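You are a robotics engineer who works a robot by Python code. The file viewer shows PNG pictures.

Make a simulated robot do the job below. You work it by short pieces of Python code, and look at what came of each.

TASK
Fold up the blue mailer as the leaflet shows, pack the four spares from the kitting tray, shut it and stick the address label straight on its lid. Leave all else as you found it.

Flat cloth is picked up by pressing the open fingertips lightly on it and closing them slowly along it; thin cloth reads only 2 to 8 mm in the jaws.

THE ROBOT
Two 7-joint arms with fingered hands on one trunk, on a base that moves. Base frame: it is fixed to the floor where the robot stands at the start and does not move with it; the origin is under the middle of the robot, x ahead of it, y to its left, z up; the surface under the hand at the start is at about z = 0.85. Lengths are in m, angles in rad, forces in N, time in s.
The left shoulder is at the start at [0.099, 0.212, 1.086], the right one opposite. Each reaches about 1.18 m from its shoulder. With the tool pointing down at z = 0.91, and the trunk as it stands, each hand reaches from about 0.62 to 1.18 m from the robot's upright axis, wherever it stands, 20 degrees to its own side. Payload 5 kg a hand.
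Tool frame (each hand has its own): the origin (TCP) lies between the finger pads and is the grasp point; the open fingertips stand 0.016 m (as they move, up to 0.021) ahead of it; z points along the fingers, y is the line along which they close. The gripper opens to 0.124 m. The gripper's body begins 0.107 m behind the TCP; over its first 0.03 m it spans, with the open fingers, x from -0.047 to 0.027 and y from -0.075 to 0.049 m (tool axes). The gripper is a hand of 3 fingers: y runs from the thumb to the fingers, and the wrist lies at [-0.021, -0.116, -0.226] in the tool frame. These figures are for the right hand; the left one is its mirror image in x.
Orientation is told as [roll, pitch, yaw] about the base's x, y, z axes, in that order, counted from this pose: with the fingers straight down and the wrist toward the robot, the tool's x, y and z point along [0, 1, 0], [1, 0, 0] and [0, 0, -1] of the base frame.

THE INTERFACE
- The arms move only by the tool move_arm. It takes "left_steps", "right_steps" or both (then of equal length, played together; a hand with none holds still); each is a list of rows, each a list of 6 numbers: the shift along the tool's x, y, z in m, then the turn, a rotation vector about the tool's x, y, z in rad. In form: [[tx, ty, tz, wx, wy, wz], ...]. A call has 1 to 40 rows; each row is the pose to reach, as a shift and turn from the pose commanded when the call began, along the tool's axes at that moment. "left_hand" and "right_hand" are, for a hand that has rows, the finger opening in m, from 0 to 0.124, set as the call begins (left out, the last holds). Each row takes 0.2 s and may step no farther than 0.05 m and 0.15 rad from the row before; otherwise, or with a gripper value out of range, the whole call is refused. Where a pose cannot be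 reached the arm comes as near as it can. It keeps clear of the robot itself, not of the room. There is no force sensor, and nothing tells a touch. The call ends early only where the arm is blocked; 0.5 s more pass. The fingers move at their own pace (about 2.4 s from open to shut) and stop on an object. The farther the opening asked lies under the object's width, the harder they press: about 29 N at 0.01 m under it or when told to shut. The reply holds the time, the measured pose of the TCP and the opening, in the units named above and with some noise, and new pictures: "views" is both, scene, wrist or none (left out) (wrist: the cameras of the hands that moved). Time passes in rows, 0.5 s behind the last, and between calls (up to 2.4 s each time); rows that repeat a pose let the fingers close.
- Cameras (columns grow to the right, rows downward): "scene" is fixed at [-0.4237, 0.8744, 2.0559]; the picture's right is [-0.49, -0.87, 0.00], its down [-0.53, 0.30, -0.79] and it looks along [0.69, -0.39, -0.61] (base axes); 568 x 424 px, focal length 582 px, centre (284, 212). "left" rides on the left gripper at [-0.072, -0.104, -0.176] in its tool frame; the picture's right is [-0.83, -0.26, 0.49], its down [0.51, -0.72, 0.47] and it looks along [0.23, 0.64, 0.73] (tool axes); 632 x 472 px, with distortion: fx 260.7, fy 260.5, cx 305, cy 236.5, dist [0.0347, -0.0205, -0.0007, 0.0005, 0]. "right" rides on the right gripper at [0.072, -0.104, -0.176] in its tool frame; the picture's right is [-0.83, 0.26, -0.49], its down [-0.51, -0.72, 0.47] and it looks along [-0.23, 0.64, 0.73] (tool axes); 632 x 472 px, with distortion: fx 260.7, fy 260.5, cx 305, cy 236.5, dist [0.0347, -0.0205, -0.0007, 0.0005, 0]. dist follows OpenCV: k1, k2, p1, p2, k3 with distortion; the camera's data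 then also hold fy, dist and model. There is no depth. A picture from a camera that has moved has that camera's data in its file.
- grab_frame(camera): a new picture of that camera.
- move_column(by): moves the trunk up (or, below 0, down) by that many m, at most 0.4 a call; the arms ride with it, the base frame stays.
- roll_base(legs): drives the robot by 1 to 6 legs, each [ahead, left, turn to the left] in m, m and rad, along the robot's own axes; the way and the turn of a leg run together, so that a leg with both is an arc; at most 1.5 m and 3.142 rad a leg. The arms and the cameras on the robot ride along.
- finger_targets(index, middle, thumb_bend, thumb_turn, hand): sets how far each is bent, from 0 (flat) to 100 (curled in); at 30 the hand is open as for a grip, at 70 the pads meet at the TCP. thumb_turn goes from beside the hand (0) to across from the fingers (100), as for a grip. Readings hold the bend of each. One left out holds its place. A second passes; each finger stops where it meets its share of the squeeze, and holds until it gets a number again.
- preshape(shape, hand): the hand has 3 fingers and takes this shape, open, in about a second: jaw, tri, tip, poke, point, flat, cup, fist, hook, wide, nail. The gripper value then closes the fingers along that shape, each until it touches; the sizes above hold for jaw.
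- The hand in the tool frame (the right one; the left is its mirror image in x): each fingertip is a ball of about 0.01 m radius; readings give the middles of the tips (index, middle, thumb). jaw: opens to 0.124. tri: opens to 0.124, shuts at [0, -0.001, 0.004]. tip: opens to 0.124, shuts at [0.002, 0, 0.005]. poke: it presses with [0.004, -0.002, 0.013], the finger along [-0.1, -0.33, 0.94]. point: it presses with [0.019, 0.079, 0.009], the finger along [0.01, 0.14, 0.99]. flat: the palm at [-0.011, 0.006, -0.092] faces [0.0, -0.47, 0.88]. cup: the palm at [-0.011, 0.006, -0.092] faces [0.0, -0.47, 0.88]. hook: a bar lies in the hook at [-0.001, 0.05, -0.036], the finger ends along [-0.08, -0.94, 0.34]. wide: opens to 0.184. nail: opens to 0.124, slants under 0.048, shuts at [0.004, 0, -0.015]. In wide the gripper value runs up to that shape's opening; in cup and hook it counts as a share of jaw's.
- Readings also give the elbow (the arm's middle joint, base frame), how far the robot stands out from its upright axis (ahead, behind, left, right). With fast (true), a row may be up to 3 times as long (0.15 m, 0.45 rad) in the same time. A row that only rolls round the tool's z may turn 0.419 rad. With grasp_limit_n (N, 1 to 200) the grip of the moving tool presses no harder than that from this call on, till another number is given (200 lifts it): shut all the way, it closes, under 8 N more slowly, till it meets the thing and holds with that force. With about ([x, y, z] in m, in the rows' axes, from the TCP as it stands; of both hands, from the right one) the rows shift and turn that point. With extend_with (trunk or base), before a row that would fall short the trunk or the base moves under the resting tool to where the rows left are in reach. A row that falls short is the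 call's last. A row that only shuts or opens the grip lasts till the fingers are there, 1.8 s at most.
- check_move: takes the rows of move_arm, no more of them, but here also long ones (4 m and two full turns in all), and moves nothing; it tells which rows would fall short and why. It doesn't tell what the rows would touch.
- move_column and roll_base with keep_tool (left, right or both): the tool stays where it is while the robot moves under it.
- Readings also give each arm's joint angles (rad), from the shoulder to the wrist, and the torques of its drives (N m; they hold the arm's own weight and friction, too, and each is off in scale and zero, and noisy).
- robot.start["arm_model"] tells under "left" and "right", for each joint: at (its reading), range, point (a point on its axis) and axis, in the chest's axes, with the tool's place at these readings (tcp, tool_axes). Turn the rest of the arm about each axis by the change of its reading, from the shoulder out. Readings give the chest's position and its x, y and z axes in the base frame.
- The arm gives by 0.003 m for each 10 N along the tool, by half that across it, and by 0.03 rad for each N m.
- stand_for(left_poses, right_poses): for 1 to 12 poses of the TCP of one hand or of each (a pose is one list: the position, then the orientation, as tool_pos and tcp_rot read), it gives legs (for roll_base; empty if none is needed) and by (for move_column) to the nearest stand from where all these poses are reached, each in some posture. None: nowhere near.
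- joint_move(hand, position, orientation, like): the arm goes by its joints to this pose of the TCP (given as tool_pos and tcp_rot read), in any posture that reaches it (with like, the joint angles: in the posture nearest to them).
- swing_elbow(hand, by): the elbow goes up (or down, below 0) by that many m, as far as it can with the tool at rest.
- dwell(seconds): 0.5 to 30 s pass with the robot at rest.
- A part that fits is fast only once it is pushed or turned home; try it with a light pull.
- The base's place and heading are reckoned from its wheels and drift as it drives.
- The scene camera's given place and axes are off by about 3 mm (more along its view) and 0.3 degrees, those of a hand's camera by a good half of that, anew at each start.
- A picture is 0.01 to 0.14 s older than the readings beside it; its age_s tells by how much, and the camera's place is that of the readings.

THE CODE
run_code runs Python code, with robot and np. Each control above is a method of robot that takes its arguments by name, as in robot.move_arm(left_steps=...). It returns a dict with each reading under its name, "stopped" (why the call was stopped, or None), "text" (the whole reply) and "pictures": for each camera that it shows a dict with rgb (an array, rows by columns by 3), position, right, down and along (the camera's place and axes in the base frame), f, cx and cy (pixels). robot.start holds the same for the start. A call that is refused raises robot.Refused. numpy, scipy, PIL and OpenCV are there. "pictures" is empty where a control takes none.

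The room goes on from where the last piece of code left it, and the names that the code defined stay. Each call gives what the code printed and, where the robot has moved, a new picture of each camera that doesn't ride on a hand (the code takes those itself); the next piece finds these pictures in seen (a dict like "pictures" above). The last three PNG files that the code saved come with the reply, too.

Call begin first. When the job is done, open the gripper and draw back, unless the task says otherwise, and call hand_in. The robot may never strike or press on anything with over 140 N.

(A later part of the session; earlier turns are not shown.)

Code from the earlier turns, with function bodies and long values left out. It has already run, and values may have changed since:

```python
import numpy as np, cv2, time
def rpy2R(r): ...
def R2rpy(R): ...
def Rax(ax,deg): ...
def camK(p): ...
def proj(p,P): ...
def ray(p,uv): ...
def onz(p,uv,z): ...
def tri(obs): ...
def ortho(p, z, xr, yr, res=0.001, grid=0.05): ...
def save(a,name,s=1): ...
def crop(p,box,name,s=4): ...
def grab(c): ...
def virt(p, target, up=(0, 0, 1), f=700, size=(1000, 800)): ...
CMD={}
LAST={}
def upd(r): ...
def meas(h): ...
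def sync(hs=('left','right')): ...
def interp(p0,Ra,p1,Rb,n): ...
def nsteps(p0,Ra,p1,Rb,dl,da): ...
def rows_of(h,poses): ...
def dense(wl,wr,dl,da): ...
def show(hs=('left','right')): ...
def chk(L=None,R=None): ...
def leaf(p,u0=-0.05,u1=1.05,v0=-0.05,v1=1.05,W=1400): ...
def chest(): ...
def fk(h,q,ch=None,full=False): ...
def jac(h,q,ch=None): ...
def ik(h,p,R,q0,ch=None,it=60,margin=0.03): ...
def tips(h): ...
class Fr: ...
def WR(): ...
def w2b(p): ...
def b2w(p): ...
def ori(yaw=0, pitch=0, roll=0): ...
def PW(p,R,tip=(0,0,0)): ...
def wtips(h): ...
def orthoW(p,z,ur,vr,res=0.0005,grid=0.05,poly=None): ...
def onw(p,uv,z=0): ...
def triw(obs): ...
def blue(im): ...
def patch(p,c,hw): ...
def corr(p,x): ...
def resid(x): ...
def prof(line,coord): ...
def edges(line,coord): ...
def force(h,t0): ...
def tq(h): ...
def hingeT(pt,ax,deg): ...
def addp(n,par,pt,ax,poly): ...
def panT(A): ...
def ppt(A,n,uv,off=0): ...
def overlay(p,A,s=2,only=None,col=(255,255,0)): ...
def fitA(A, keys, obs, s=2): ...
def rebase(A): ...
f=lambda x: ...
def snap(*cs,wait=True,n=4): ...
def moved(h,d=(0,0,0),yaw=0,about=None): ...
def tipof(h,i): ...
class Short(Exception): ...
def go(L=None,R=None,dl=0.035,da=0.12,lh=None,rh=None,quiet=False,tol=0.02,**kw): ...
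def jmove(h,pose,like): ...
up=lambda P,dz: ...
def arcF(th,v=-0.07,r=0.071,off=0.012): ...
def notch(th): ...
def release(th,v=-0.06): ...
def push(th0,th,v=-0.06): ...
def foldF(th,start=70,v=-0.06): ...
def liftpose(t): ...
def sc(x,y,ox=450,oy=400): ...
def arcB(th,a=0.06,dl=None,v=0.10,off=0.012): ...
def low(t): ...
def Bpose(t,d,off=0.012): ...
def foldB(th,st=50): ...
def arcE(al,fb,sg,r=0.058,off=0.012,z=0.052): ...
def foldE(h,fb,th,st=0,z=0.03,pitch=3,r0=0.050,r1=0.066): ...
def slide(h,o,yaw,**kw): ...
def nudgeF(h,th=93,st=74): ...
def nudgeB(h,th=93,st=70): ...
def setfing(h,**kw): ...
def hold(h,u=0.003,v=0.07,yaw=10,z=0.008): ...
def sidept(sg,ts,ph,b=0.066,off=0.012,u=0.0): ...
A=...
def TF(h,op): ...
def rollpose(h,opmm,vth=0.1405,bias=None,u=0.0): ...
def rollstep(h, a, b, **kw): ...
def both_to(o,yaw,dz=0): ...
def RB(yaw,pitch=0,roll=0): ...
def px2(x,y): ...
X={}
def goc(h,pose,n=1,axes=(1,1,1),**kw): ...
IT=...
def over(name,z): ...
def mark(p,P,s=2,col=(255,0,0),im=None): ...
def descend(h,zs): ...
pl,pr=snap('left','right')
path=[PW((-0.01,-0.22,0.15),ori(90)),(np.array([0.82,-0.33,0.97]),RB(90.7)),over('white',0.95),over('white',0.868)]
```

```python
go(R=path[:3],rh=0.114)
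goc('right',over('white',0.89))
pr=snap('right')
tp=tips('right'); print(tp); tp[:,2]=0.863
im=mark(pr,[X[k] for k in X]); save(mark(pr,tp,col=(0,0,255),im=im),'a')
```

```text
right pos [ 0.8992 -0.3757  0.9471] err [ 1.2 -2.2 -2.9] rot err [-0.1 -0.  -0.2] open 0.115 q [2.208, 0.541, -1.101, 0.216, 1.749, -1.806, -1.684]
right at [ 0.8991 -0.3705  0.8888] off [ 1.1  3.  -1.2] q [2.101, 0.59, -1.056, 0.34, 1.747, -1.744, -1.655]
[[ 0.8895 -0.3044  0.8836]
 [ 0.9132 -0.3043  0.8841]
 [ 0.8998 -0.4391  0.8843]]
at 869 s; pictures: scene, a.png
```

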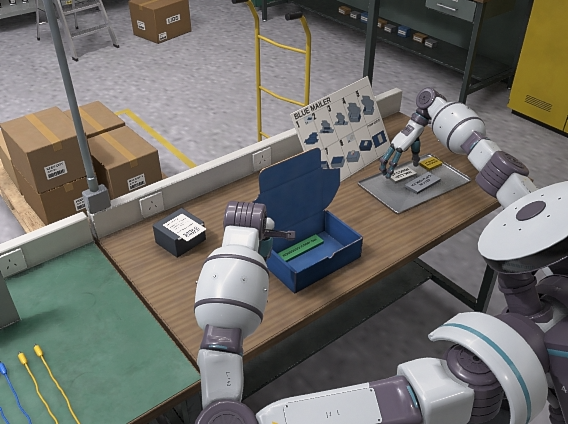

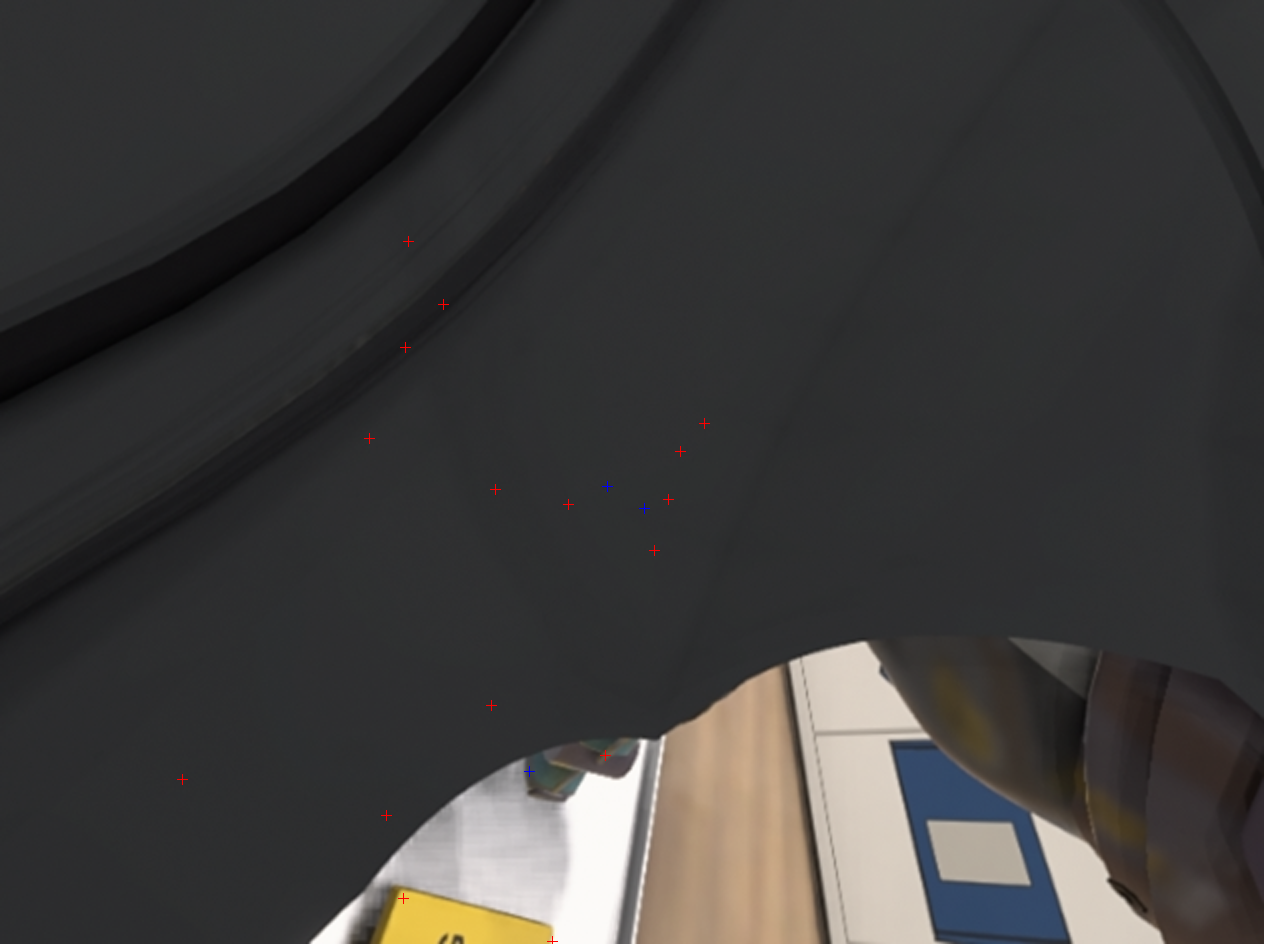

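```python
descend('right',[0.878,0.873,0.870,0.868])
go(R=[CMD['right']]*6,rh=0.08,grasp_limit_n=10)
print(LAST['right_opening'],tips('right'))
go(R=moved('right',(0,0,0.035)),dl=0.008)
pl,ps=snap('left','scene')
a=virt(pl,(0.88,-0.35,0.88),f=2000,size=(900,600)); save(a['rgb'],'b'); crop(ps,(350,130,480,220),'c',7)
```

```text
cmd 0.878 z 0.8756 tipz [0.8704 0.8709 0.8711] F [0. 0. 0.]
cmd 0.873 z 0.8705 tipz [0.8653 0.8658 0.866 ] F [-0.3  0.2  0.1]
cmd 0.87 z 0.8705 tipz [0.8655 0.8661 0.8658] F [-0.5  1.3 -3.4]
cmd 0.868 z 0.8688 tipz [0.8642 0.8653 0.8637] F [-0.1  1.7 -6.6]
right pos [ 0.8992 -0.3717  0.8682] err [2.  0.  0.2] rot err [ 0.3 -0.1 -0.1] open 0.097 q [2.075, 0.585, -1.04, 0.326, 1.745, -1.726, -1.679]
0.097 [[ 0.8895 -0.3151  0.8634]
 [ 0.9134 -0.3121  0.8627]
 [ 0.8993 -0.4291  0.8646]]
right pos [ 0.8984 -0.3729  0.9002] err [ 1.2 -1.2 -2.8] rot err [-0.1 -0.  -0.1] open 0.0974 q [2.115, 0.579, -1.035, 0.321, 1.721, -1.759, -1.658]
at 876 s; pictures: scene, b.png, c.png
```

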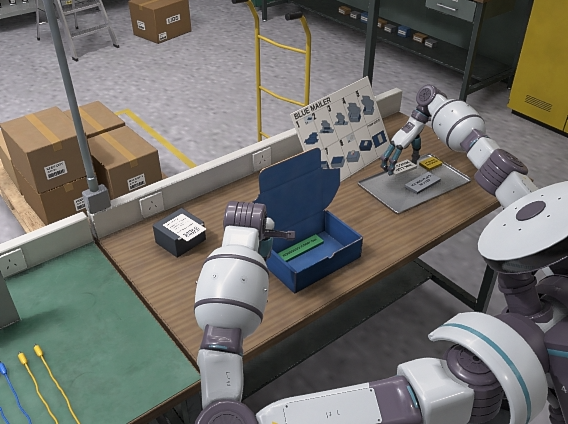

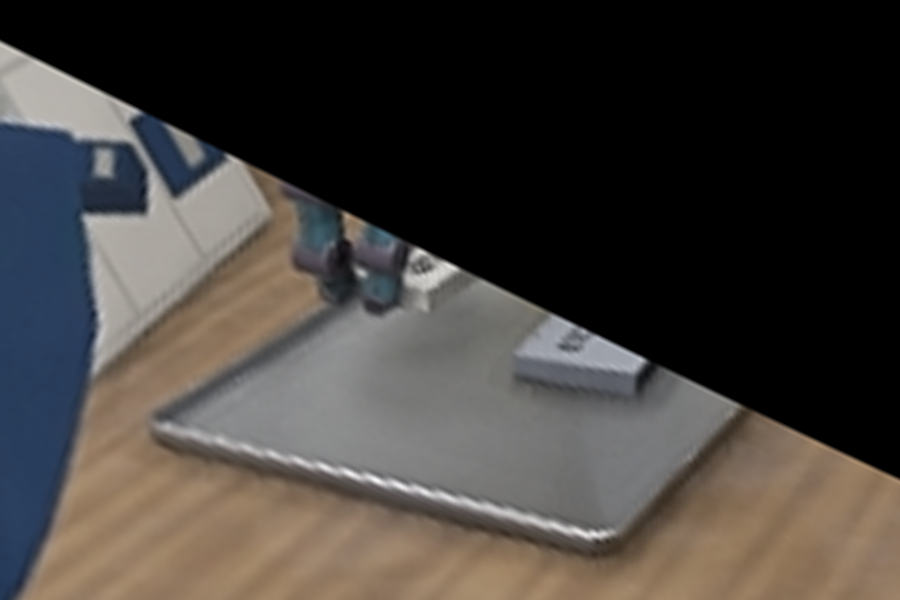

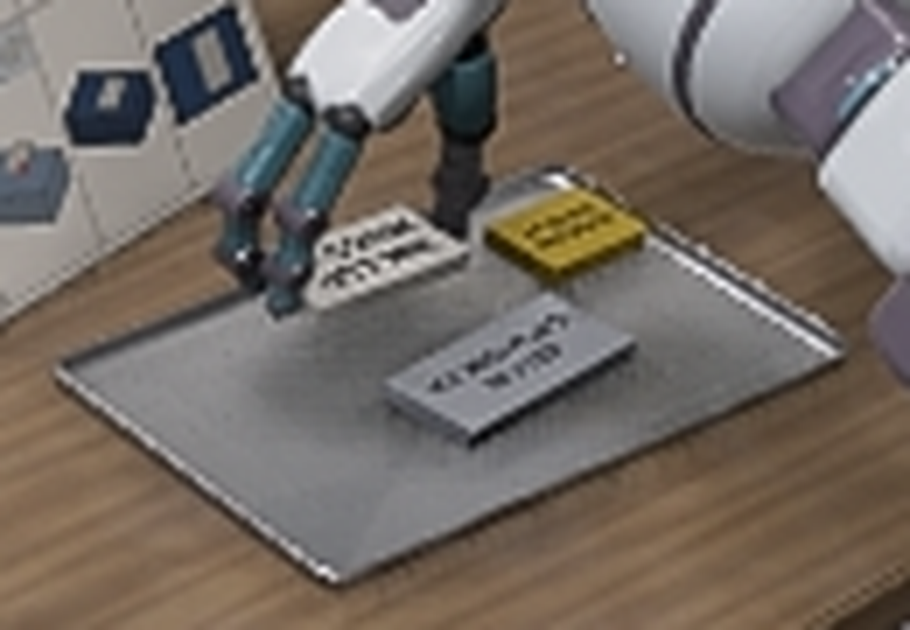

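```python
go(R=moved('right',(0,0,0.03)),dl=0.015,quiet=True)
go(R=[(np.array([0.82,-0.33,0.975]),RB(90.7)),PW((-0.01,-0.22,0.145),ori(90)),PW((-0.012,0.02,0.14),ori(90))],dl=0.025)
goc('right',PW((-0.012,0.02,0.045),ori(90)),dl=0.02)
descend('right',[0.880,0.873,0.870,0.869])
go(R=[CMD['right']]*4,rh=0.108,quiet=True)
go(R=PW((-0.012,0.02,0.14),ori(90)),dl=0.02,quiet=True)
pl,pr=snap('left','right')
save(overlay(pl,A),'a');save(orthoW(pr,0.013,(-0.1,0.1),(-0.15,0.15),0.0003,grid=0.02),'b')
```

```text
right pos [0.6672 0.1667 0.9892] err [ 1.3 -1.9 -0.8] rot err [0.3 0.  0.2] open 0.0977 q [2.065, 0.447, -1.168, 1.548, 1.747, -1.34, -0.478]
right at [0.6667 0.1672 0.8951] off [ 0.8 -1.4  0.1] q [1.941, 0.464, -1.203, 1.574, 1.667, -1.253, -0.524]
cmd 0.88 z 0.878 tipz [0.8734 0.8743 0.8736] F [0. 0. 0.]
cmd 0.873 z 0.8716 tipz [0.8671 0.868  0.8671] F [ 1.7  2.1 -1.4]
cmd 0.87 z 0.8696 tipz [0.8642 0.866  0.8651] F [-0.5 -0.4 -2.4]
cmd 0.869 z 0.8694 tipz [0.864  0.8659 0.8649] F [-1.8 -1.3 -3.5]
at 892 s; pictures: scene, a.png, b.png
```

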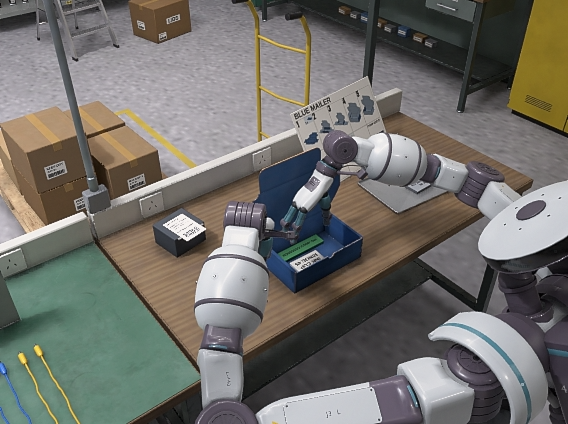

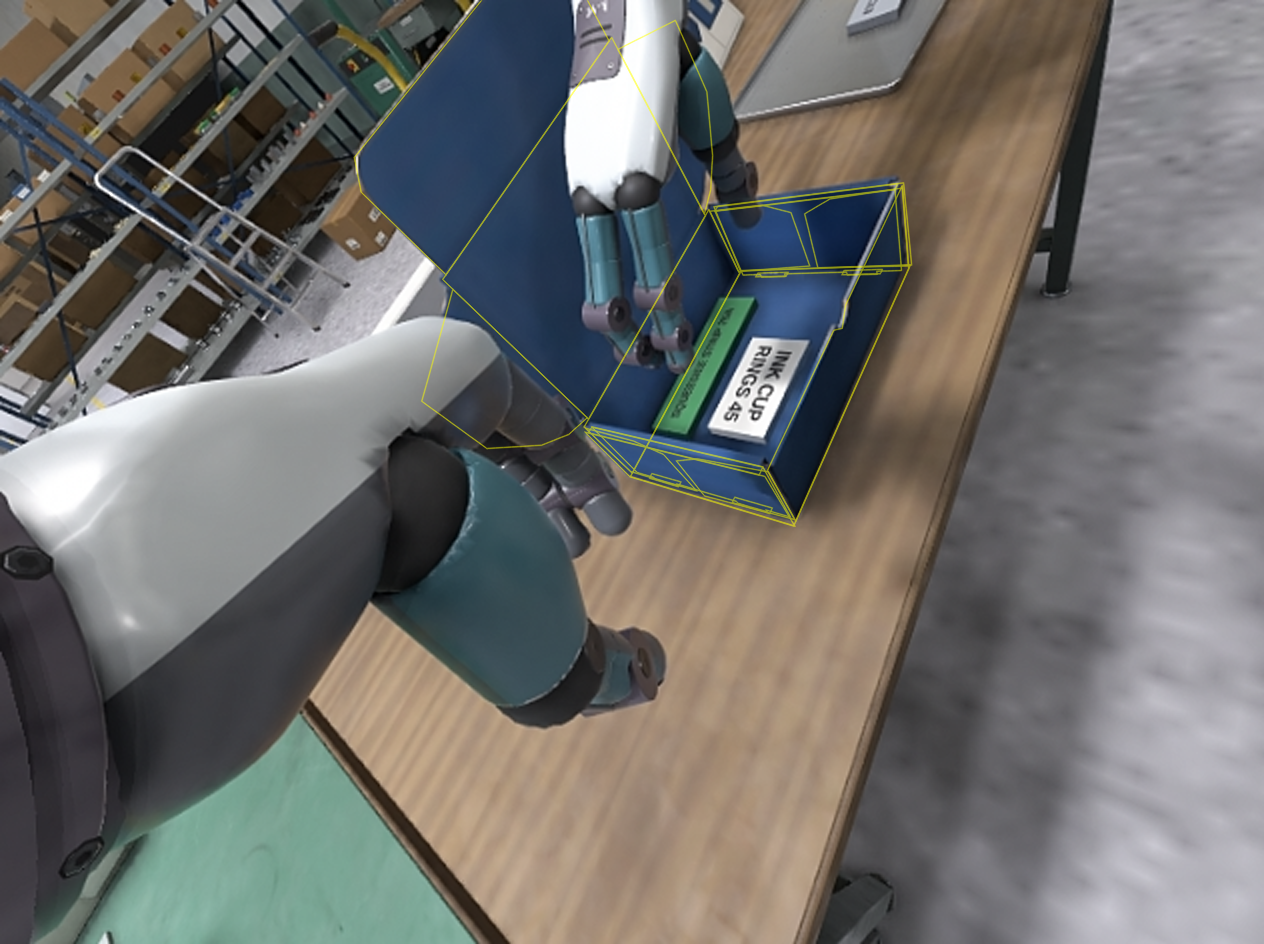

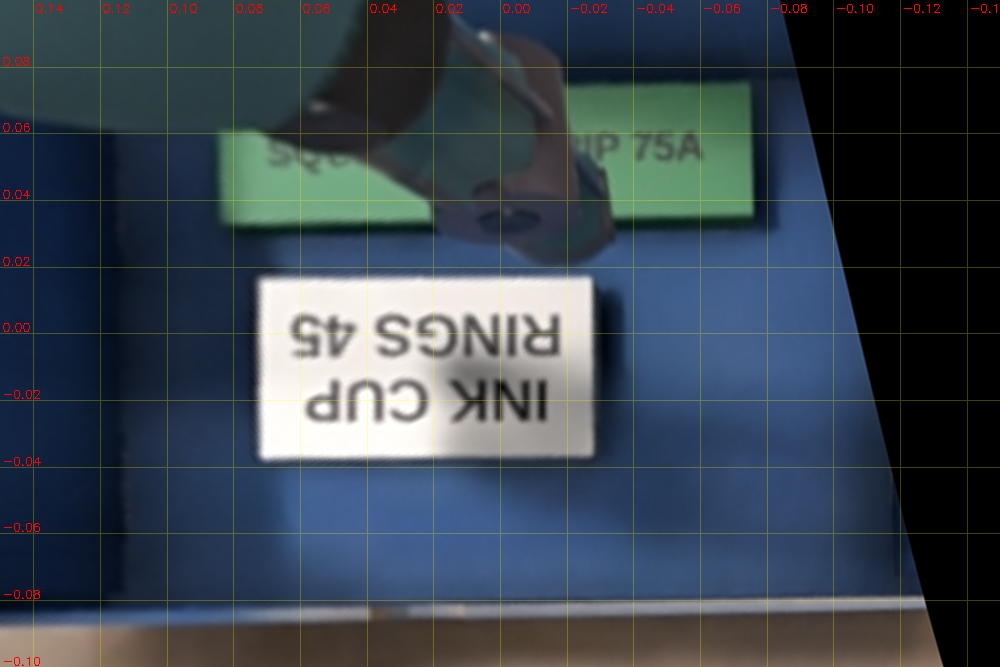

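```python
IT['yellow']=(np.array([0.9025,-0.5145]),4.6,0.052)
go(R=[PW((-0.01,-0.22,0.15),ori(45)),(np.array([0.82,-0.40,0.97]),RB(10)),over('yellow',0.95)],rh=0.064)
goc('right',over('yellow',0.89))
pr=snap('right')
tp=tips('right'); print(tp); tp[:,2]=0.863
im=mark(pr,[X[k] for k in X]); save(mark(pr,tp,col=(0,0,255),im=im),'a')
save(ortho(pr,0.864,(0.80,1.0),(-0.62,-0.40),res=0.00025,grid=0.02),'b')
```

```text
right pos [ 0.906  -0.5141  0.946 ] err [ 3.7 -1.6 -4. ] rot err [0.1 0.4 0.1] open 0.0647 q [2.026, 1.056, -1.145, 1.094, 1.337, -1.15, 0.047]
right at [ 0.9025 -0.513   0.8892] off [ 0.2 -0.5 -0.8] q [1.95, 1.077, -1.162, 1.127, 1.337, -1.061, 0.072]
[[ 0.9424 -0.5011  0.8842]
 [ 0.9455 -0.5238  0.8846]
 [ 0.8589 -0.5162  0.8848]]
at 899 s; pictures: scene, a.png, b.png
```

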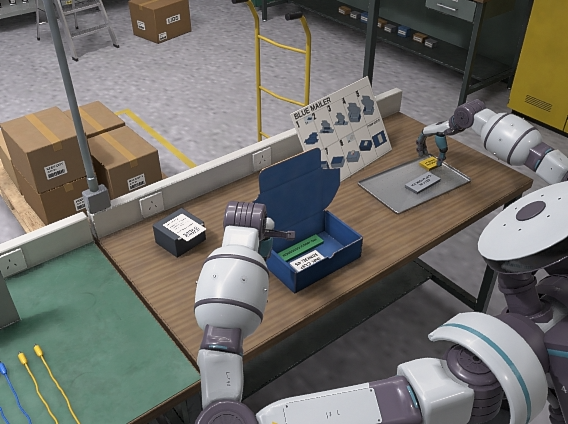

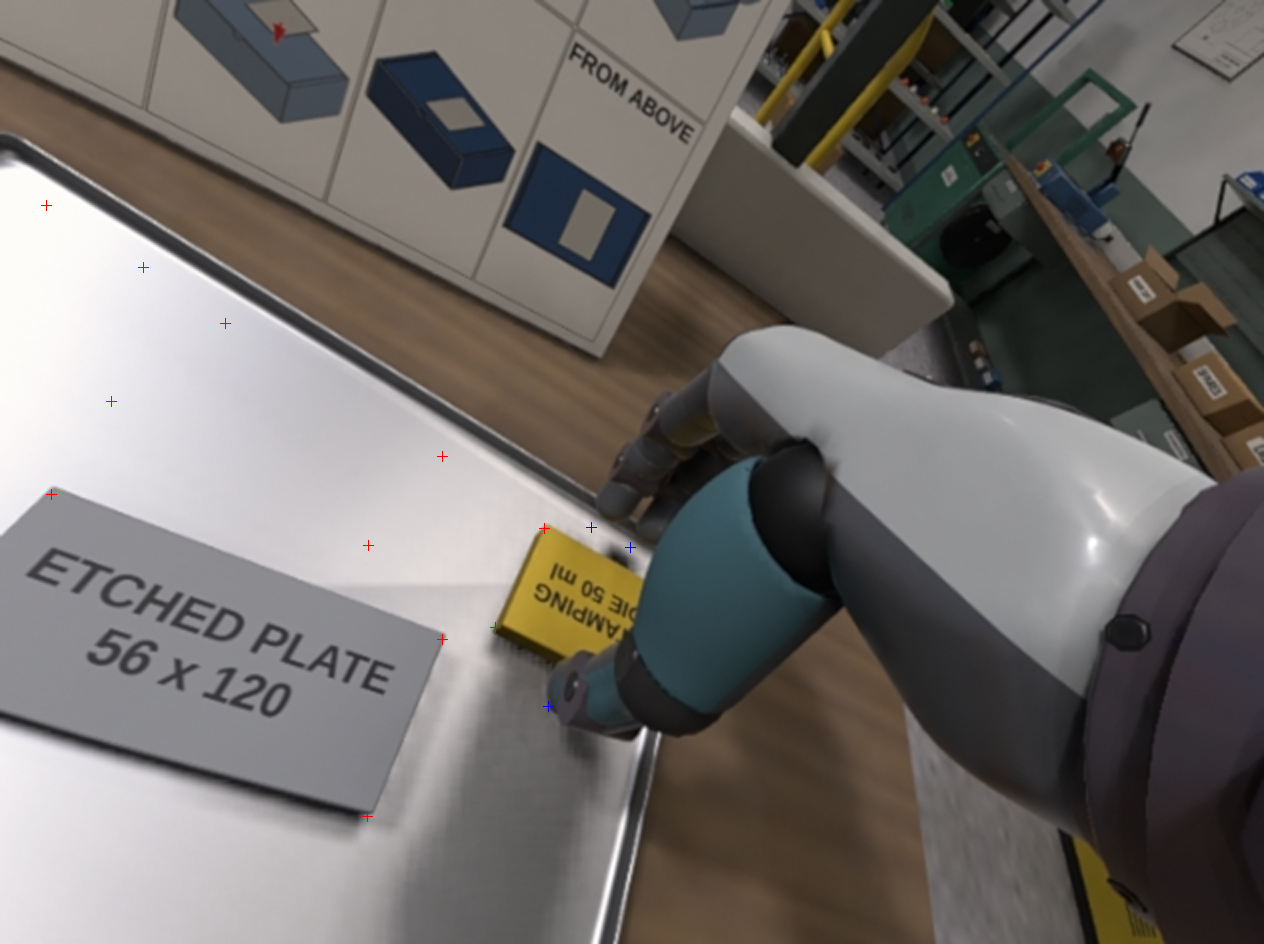

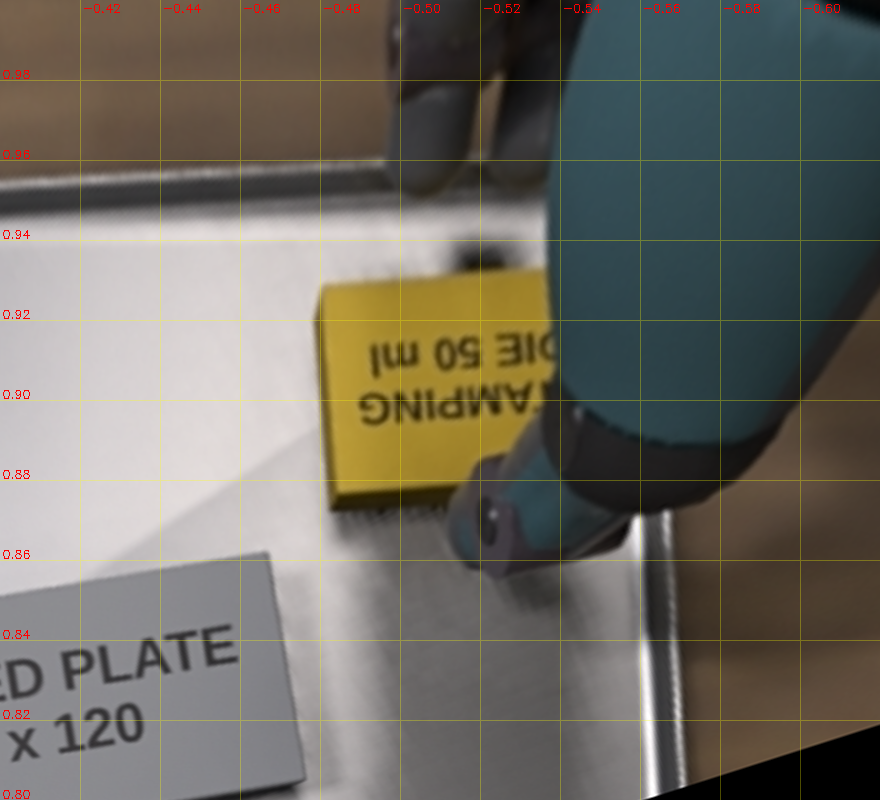

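```python
Py=pr
descend('right',[0.880,0.874,0.871,0.869])
go(R=[CMD['right']]*6,rh=0.03,grasp_limit_n=10)
print(LAST['right_opening'],tips('right'))
go(R=moved('right',(0,0,0.035)),dl=0.008)
pr,ps=snap('right','scene'); crop(pr,(170,200,400,400),'a',5); crop(ps,(350,130,480,220),'c',7)
```

```text
cmd 0.88 z 0.8765 tipz [0.8713 0.8717 0.8719] F [0. 0. 0.]
cmd 0.874 z 0.8716 tipz [0.8664 0.8668 0.867 ] F [ 0.2 -0.2 -1.6]
cmd 0.871 z 0.8703 tipz [0.8651 0.8655 0.8657] F [-0.2  0.5 -3.7]
cmd 0.869 z 0.8702 tipz [0.8653 0.8654 0.8656] F [-3.1  2.9 -4.6]
right pos [ 0.9012 -0.5127  0.8701] err [ 2.2 -0.8  1.1] rot err [-0.1 -0.2  0.1] open 0.0483 q [1.915, 1.082, -1.159, 1.134, 1.337, -1.028, 0.075]
0.0483 [[ 0.9327 -0.5014  0.8654]
 [ 0.9355 -0.5253  0.8653]
 [ 0.8668 -0.5156  0.867 ]]
right pos [ 0.9004 -0.511   0.9016] err [ 1.4  0.9 -2.4] rot err [-0.2  0.1 -0. ] open 0.0474 q [1.974, 1.086, -1.176, 1.141, 1.342, -1.077, 0.08]
at 905 s; pictures: scene, a.png, c.png
```

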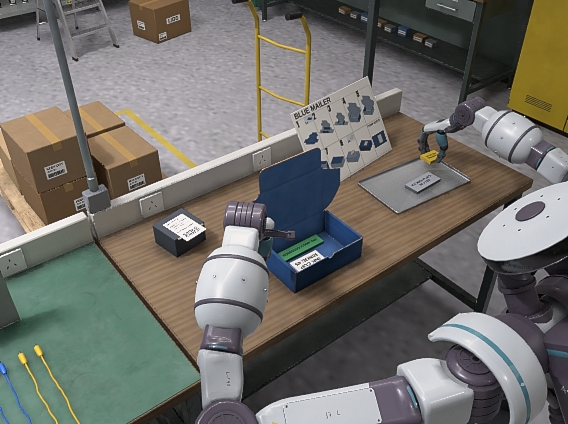

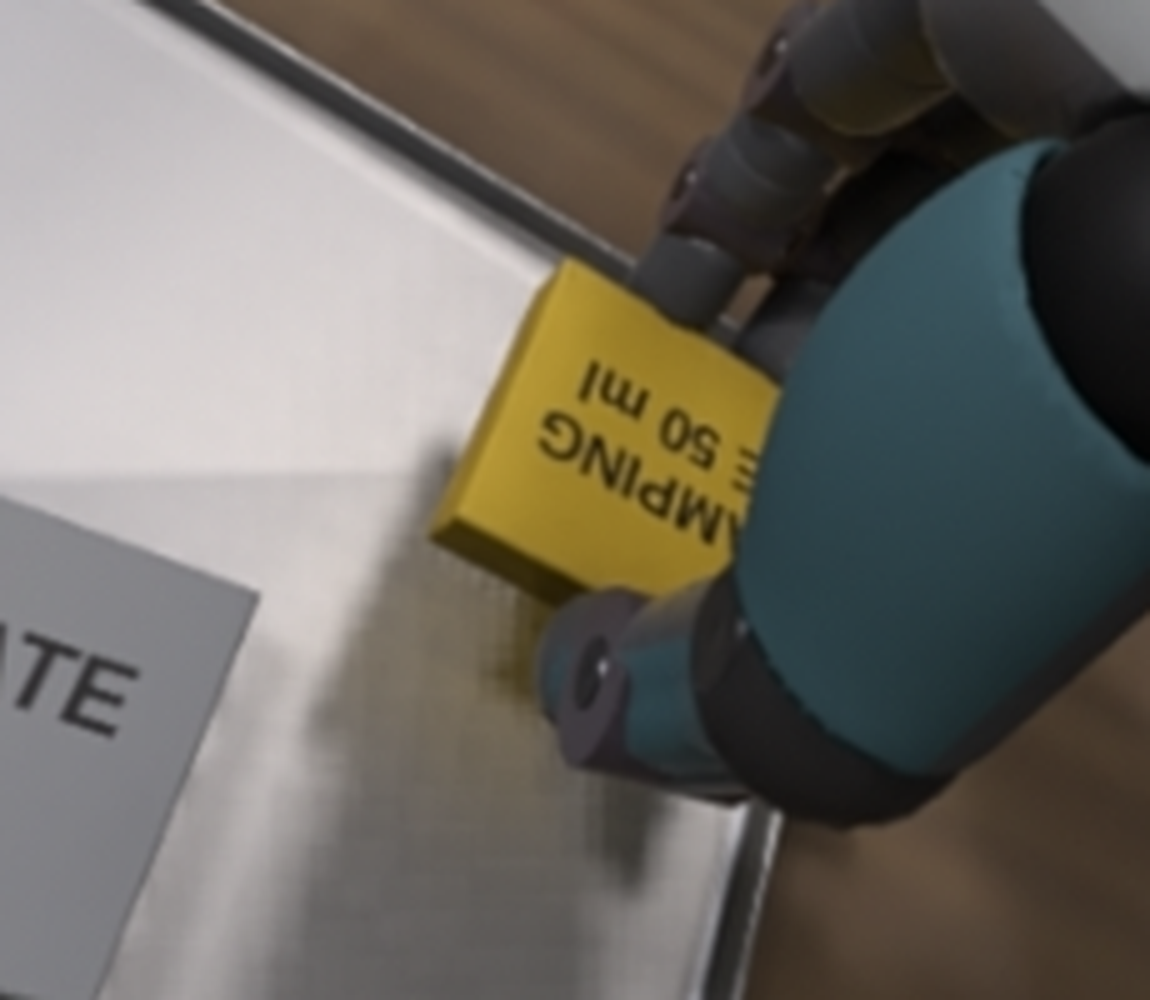

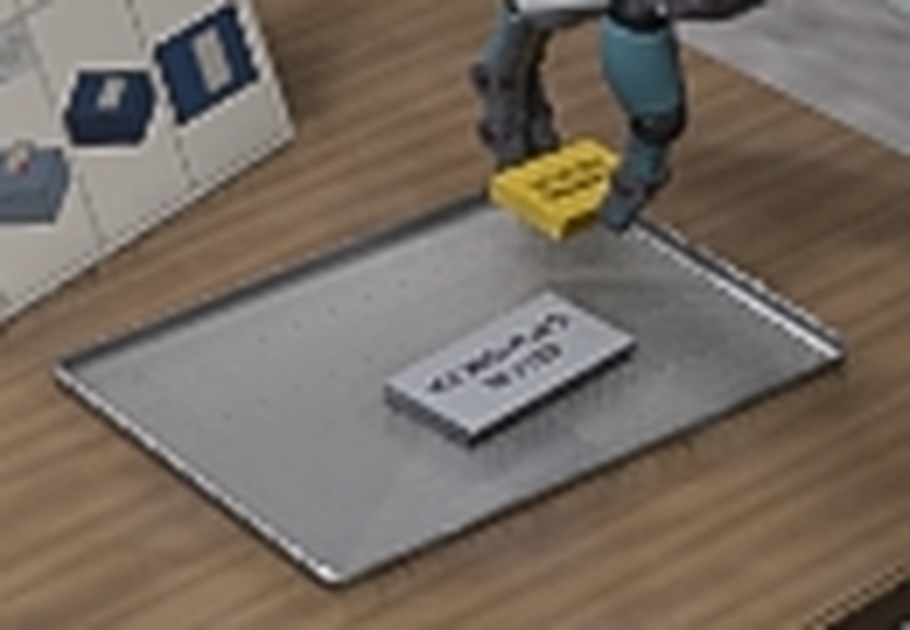

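```python
go(R=moved('right',(0,0,0.03)),dl=0.015,quiet=True)
go(R=[(np.array([0.80,-0.38,0.975]),RB(6)),PW((-0.015,-0.24,0.145),ori(0)),PW((-0.012,-0.064,0.14),ori(0))],dl=0.025)
goc('right',PW((-0.012,-0.064,0.045),ori(0)),dl=0.02)
pl,pr=snap('left','right')
save(overlay(pl,A),'a');save(overlay(pr,A),'b')
```

```text
right pos [0.6786 0.0849 0.987 ] err [ 3.5 -0.2 -3. ] rot err [ 0.1  0.1 -0.1] open 0.0461 q [2.135, 0.564, -1.279, 1.927, 0.991, -1.669, 1.264]
right at [0.6747 0.0858 0.8943] off [-0.4  0.7 -0.7] q [2.016, 0.583, -1.351, 1.96, 0.862, -1.587, 1.311]
at 915 s; pictures: scene, a.png, b.png
```

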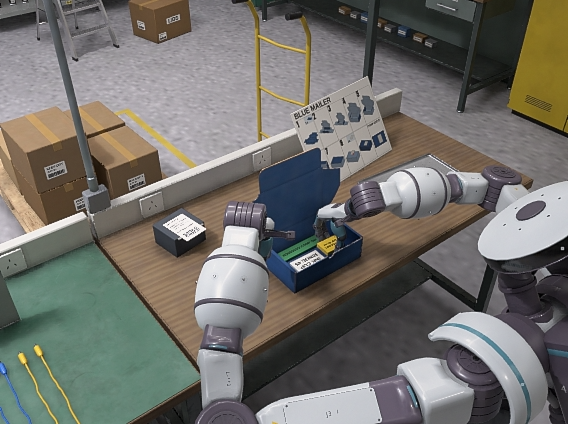

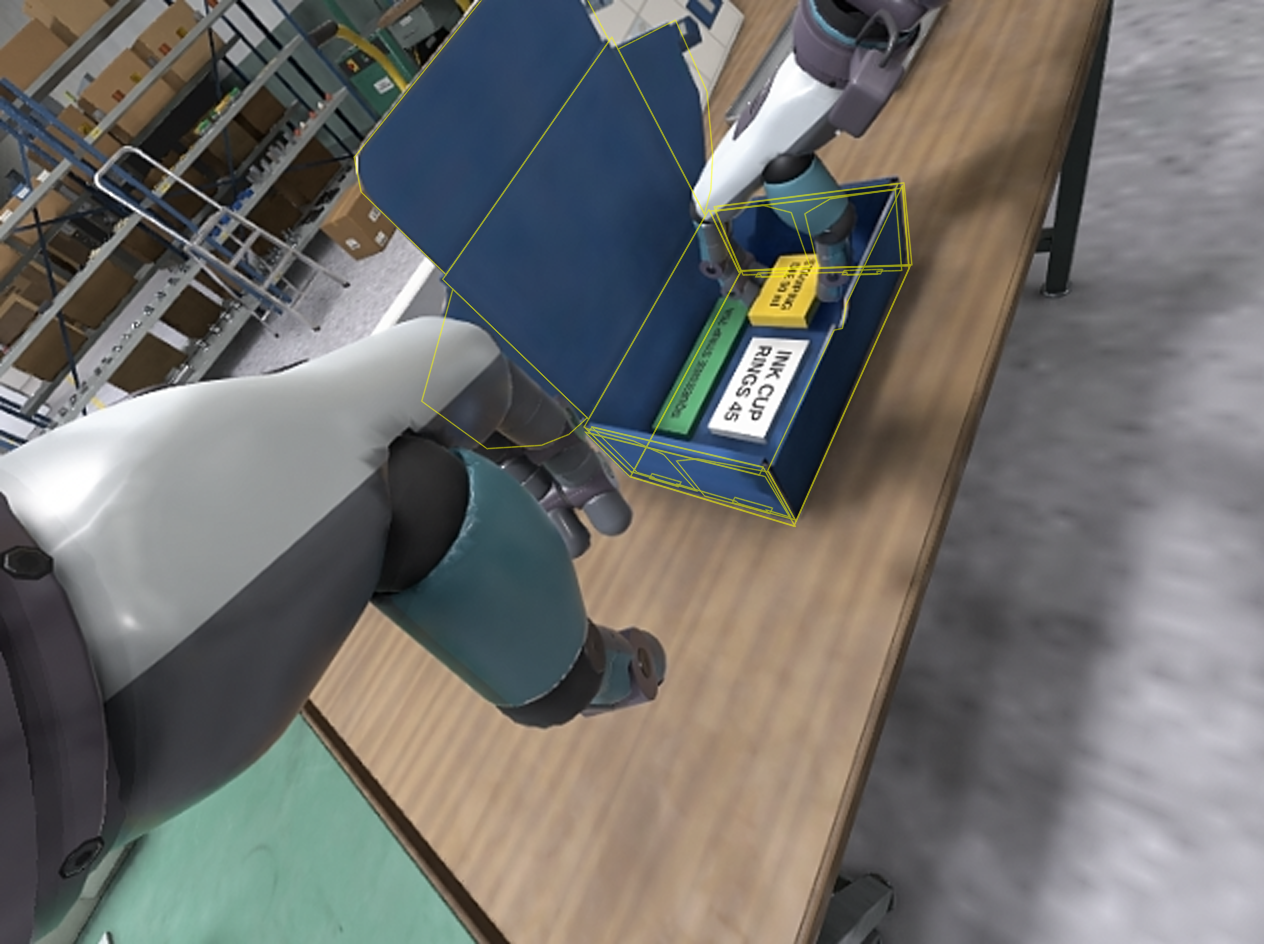

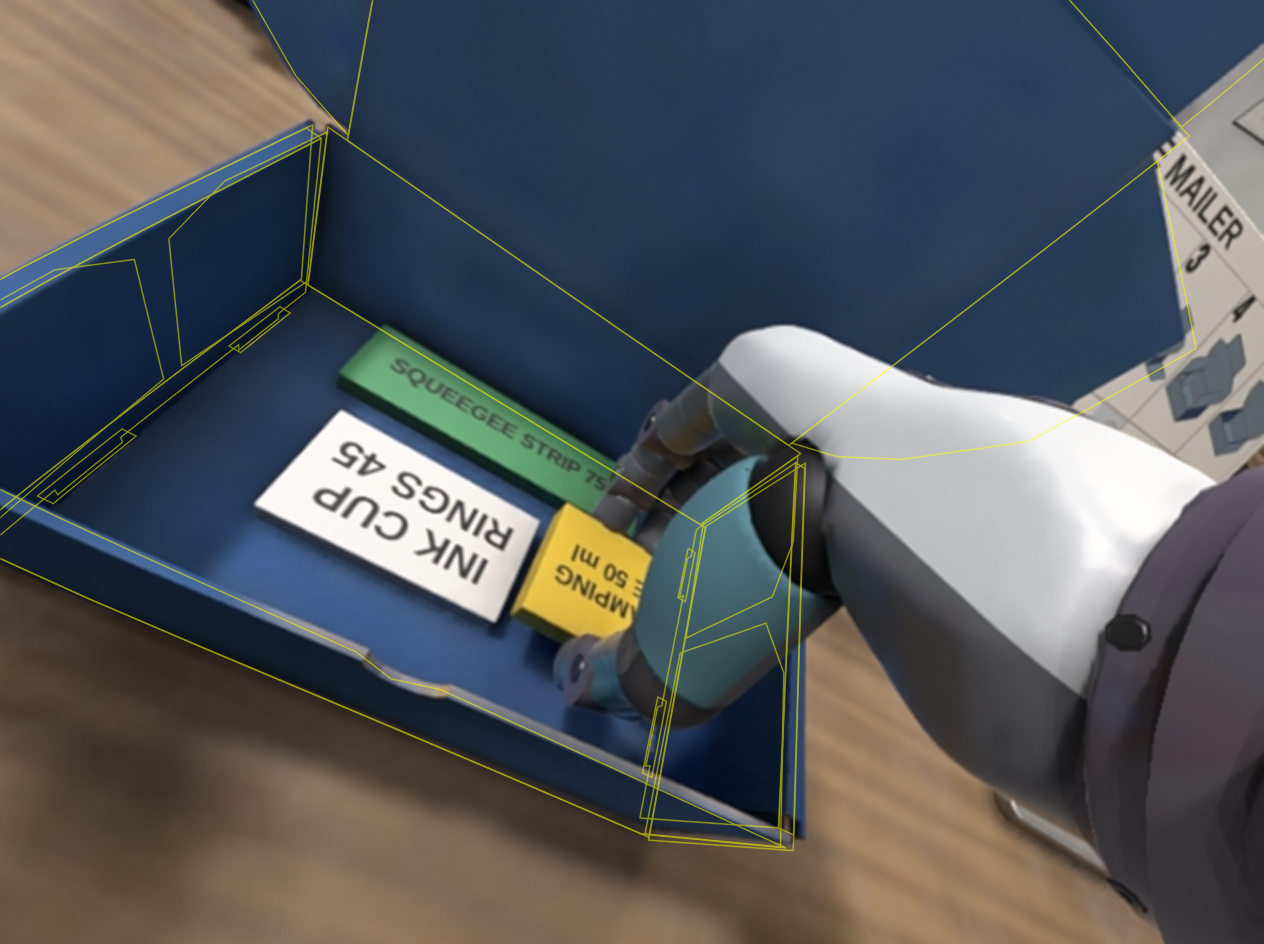

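```python
go(R=(CMD['right'][0]+WR()@np.array([0,-0.003,0]),CMD['right'][1]),quiet=True)
descend('right',[0.880,0.873,0.870])
go(R=[CMD['right']]*4,rh=0.058,quiet=True)
go(R=PW((-0.010,-0.066,0.14),ori(0)),dl=0.02,quiet=True)
pr=snap('right'); save(orthoW(pr,0.014,(-0.1,0.1),(-0.15,0.15),0.0003,grid=0.02),'b')
IT['plate']=(np.array([0.8225,-0.407]),9,0.057)
go(R=[PW((-0.015,-0.24,0.15),ori(0)),(np.array([0.78,-0.36,0.97]),RB(9)),over('plate',0.94)],rh=0.072)
goc('right',over('plate',0.89))
pr=snap('right')
tp=tips('right'); print(tp); tp[:,2]=0.866
save(mark(pr,tp,col=(0,0,255)),'a')
```

```text
cmd 0.88 z 0.8784 tipz [0.8736 0.8729 0.8748] F [0. 0. 0.]
cmd 0.873 z 0.8703 tipz [0.8655 0.8648 0.8667] F [ 0.7 -0.  -2.7]
cmd 0.87 z 0.87 tipz [0.8652 0.865  0.8664] F [ 0.9  1.3 -6.6]
right pos [ 0.825  -0.4046  0.9387] err [ 2.8  0.4 -1.3] rot err [ 0.1  0.1 -0.1] open 0.0698 q [1.939, 1.185, -1.136, 1.538, 1.281, -1.159, 0.318]
right at [ 0.8211 -0.405   0.8916] off [-1.1  0.   1.6] q [1.862, 1.197, -1.141, 1.557, 1.25, -1.084, 0.34]
[[ 0.8645 -0.3913  0.8861]
 [ 0.8679 -0.4136  0.8864]
 [ 0.7761 -0.4132  0.8874]]
at 928 s; pictures: scene, b.png, a.png
```

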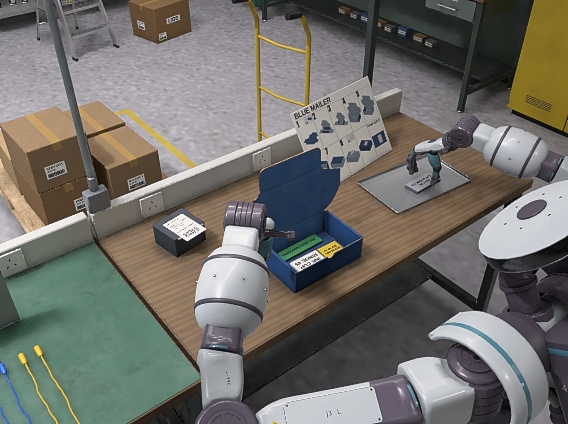

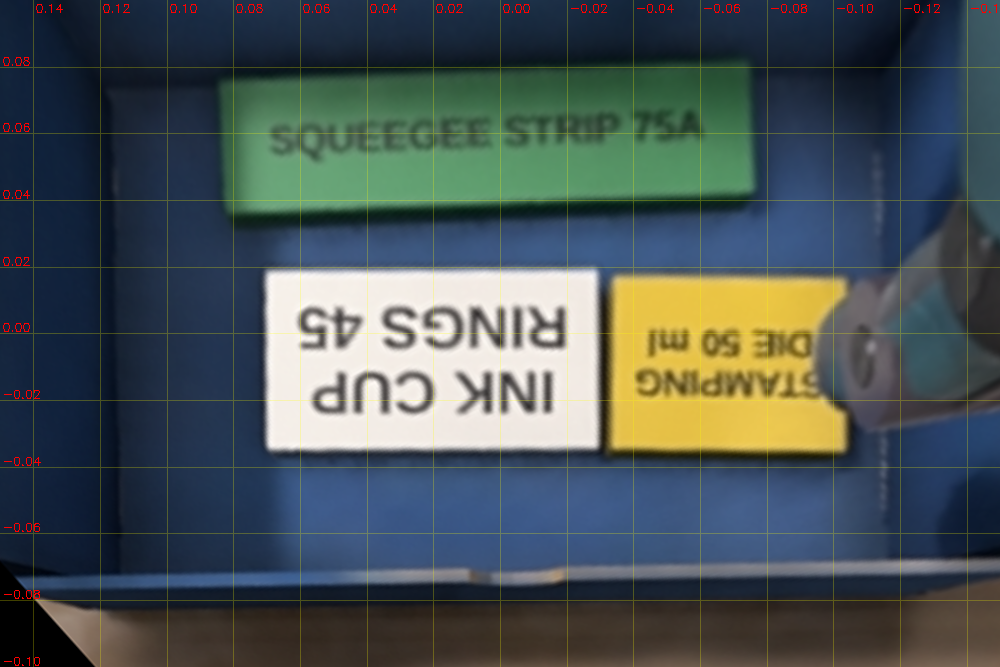

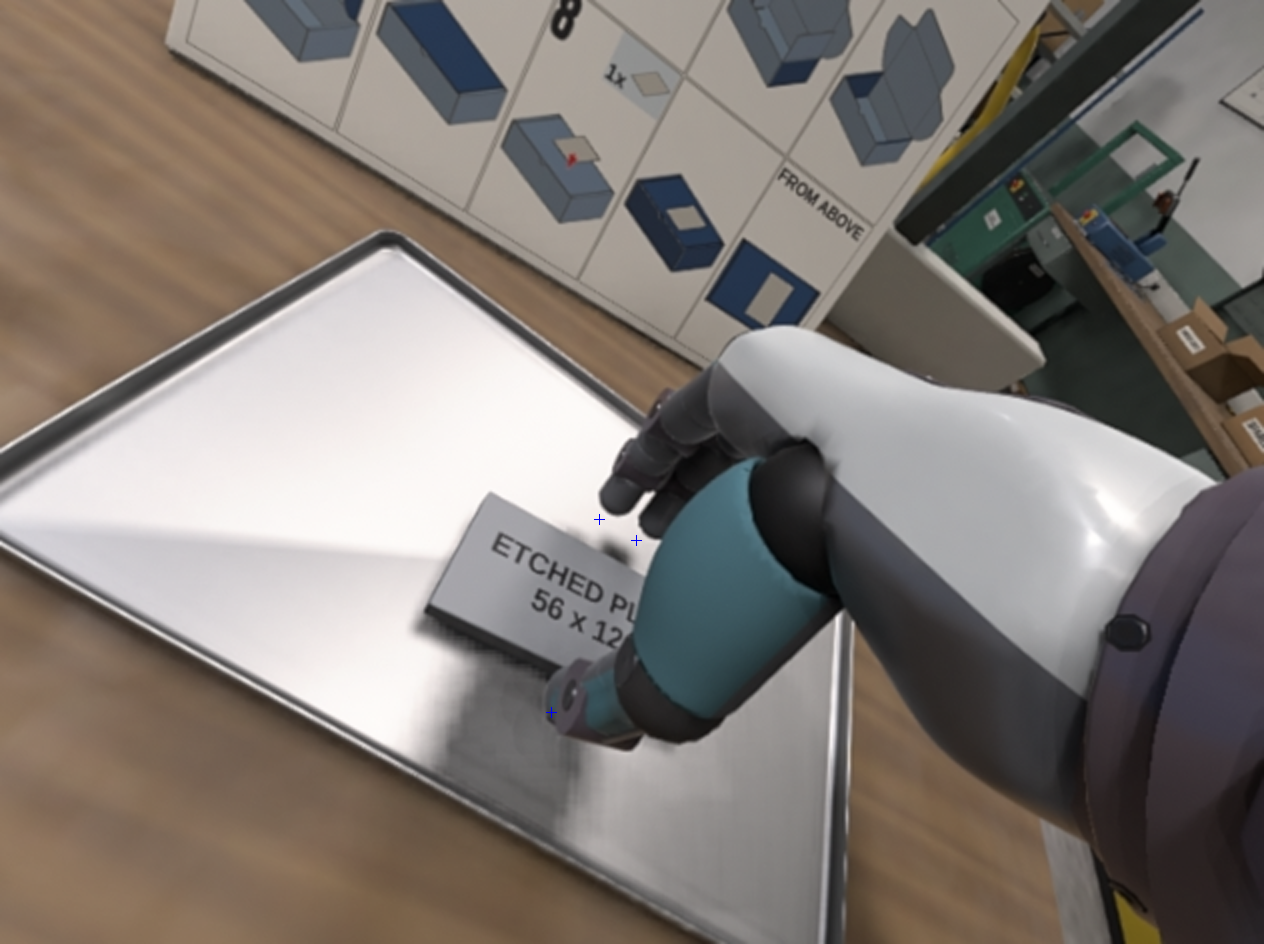

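```python
descend('right',[0.880,0.874,0.871,0.869])
go(R=[CMD['right']]*6,rh=0.035,grasp_limit_n=12)
print(LAST['right_opening'],tips('right'))
go(R=moved('right',(0,0,0.035)),dl=0.008)
pr,ps=snap('right','scene'); crop(pr,(170,200,400,400),'a',5); crop(ps,(350,130,480,220),'c',7)
```

```text
cmd 0.88 z 0.8781 tipz [0.873  0.8733 0.8743] F [0. 0. 0.]
cmd 0.874 z 0.8722 tipz [0.8671 0.8674 0.8684] F [-2.  -0.2 -0.1]
cmd 0.871 z 0.8703 tipz [0.8652 0.8655 0.8665] F [-4.1 -0.7 -0.4]
cmd 0.869 z 0.8702 tipz [0.8653 0.8656 0.867 ] F [-2.1  0.1 -4.8]
right pos [ 0.821  -0.4052  0.8704] err [ 1.8 -0.9  1.4] rot err [ 0.1 -0.2 -0.3] open 0.0532 q [1.831, 1.197, -1.145, 1.557, 1.237, -1.051, 0.347]
0.0532 [[ 0.8541 -0.3917  0.8654]
 [ 0.8567 -0.4151  0.8667]
 [ 0.7818 -0.4111  0.868 ]]
right pos [ 0.8214 -0.4046  0.9016] err [ 2.2 -0.3 -2.4] rot err [ 0.   0.1 -0.2] open 0.0524 q [1.873, 1.197, -1.138, 1.557, 1.257, -1.1, 0.337]
at 934 s; pictures: scene, a.png, c.png
```

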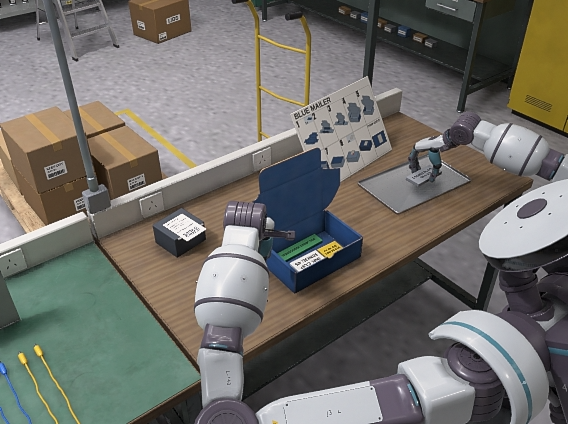

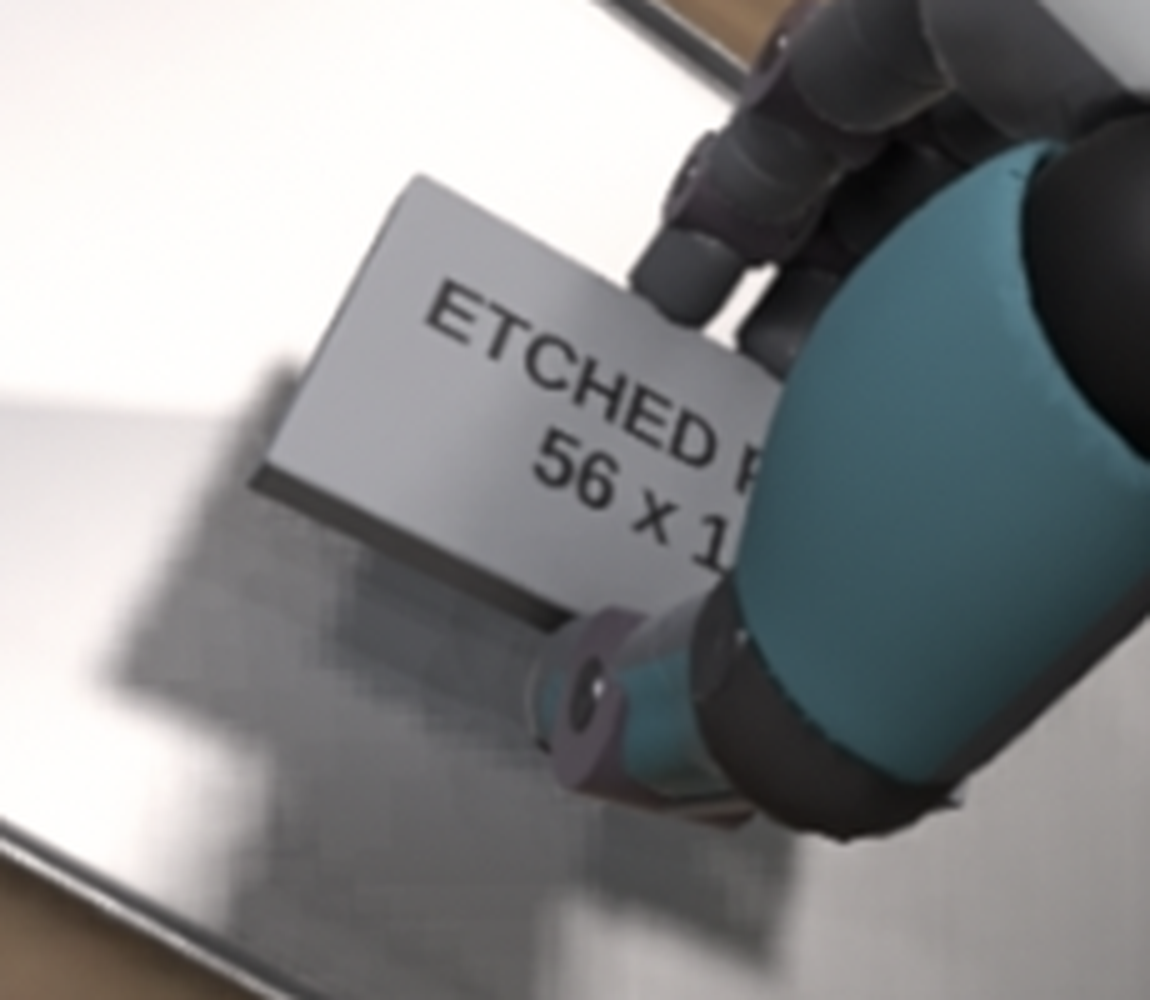

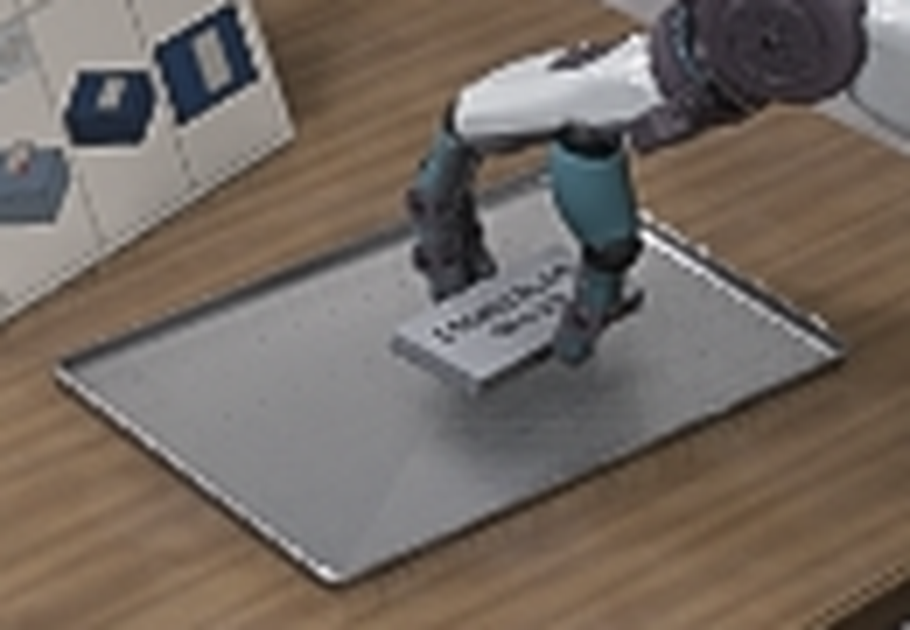

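```python
go(R=moved('right',(0,0,0.03)),dl=0.015,quiet=True)
go(R=[(np.array([0.77,-0.33,0.975]),RB(6)),PW((-0.015,-0.24,0.145),ori(0)),PW((-0.008,0.033,0.14),ori(0))],dl=0.025)
goc('right',PW((-0.007,0.034,0.055),ori(0)),dl=0.02)
descend('right',[0.892,0.885,0.882,0.880])
go(R=[CMD['right']]*4,rh=0.066,quiet=True)
go(R=[PW((-0.007,0.034,0.14),ori(0)),PW((-0.02,-0.08,0.16),ori(0))],dl=0.02,quiet=True)
pl,pr=snap('left','right'); save(orthoW(pr,0.024,(-0.1,0.1),(-0.15,0.15),0.0003,grid=0.02),'b'); save(overlay(pl,A),'a')
```

```text
right pos [0.6712 0.1811 0.9868] err [ 2.8 -0.8 -3.2] rot err [-0.1 -0.1 -0.1] open 0.0506 q [2.115, 0.361, -1.285, 1.812, 0.923, -1.723, 1.319]
right at [0.6709 0.1827 0.9056] off [ 1.6 -0.3  0.6] q [2.018, 0.377, -1.349, 1.836, 0.822, -1.655, 1.358]
cmd 0.892 z 0.8905 tipz [0.8857 0.8851 0.887 ] F [0. 0. 0.]
cmd 0.885 z 0.8836 tipz [0.8788 0.8782 0.8801] F [-5.8 -1.7  0.3]
cmd 0.882 z 0.8832 tipz [0.878  0.8779 0.8789] F [-3.5  2.6 -6.1]
cmd 0.88 z 0.8819 tipz [0.8767 0.8777 0.8789] F [-9.6 -0.9 -6. ]
at 952 s; pictures: scene, b.png, a.png
```

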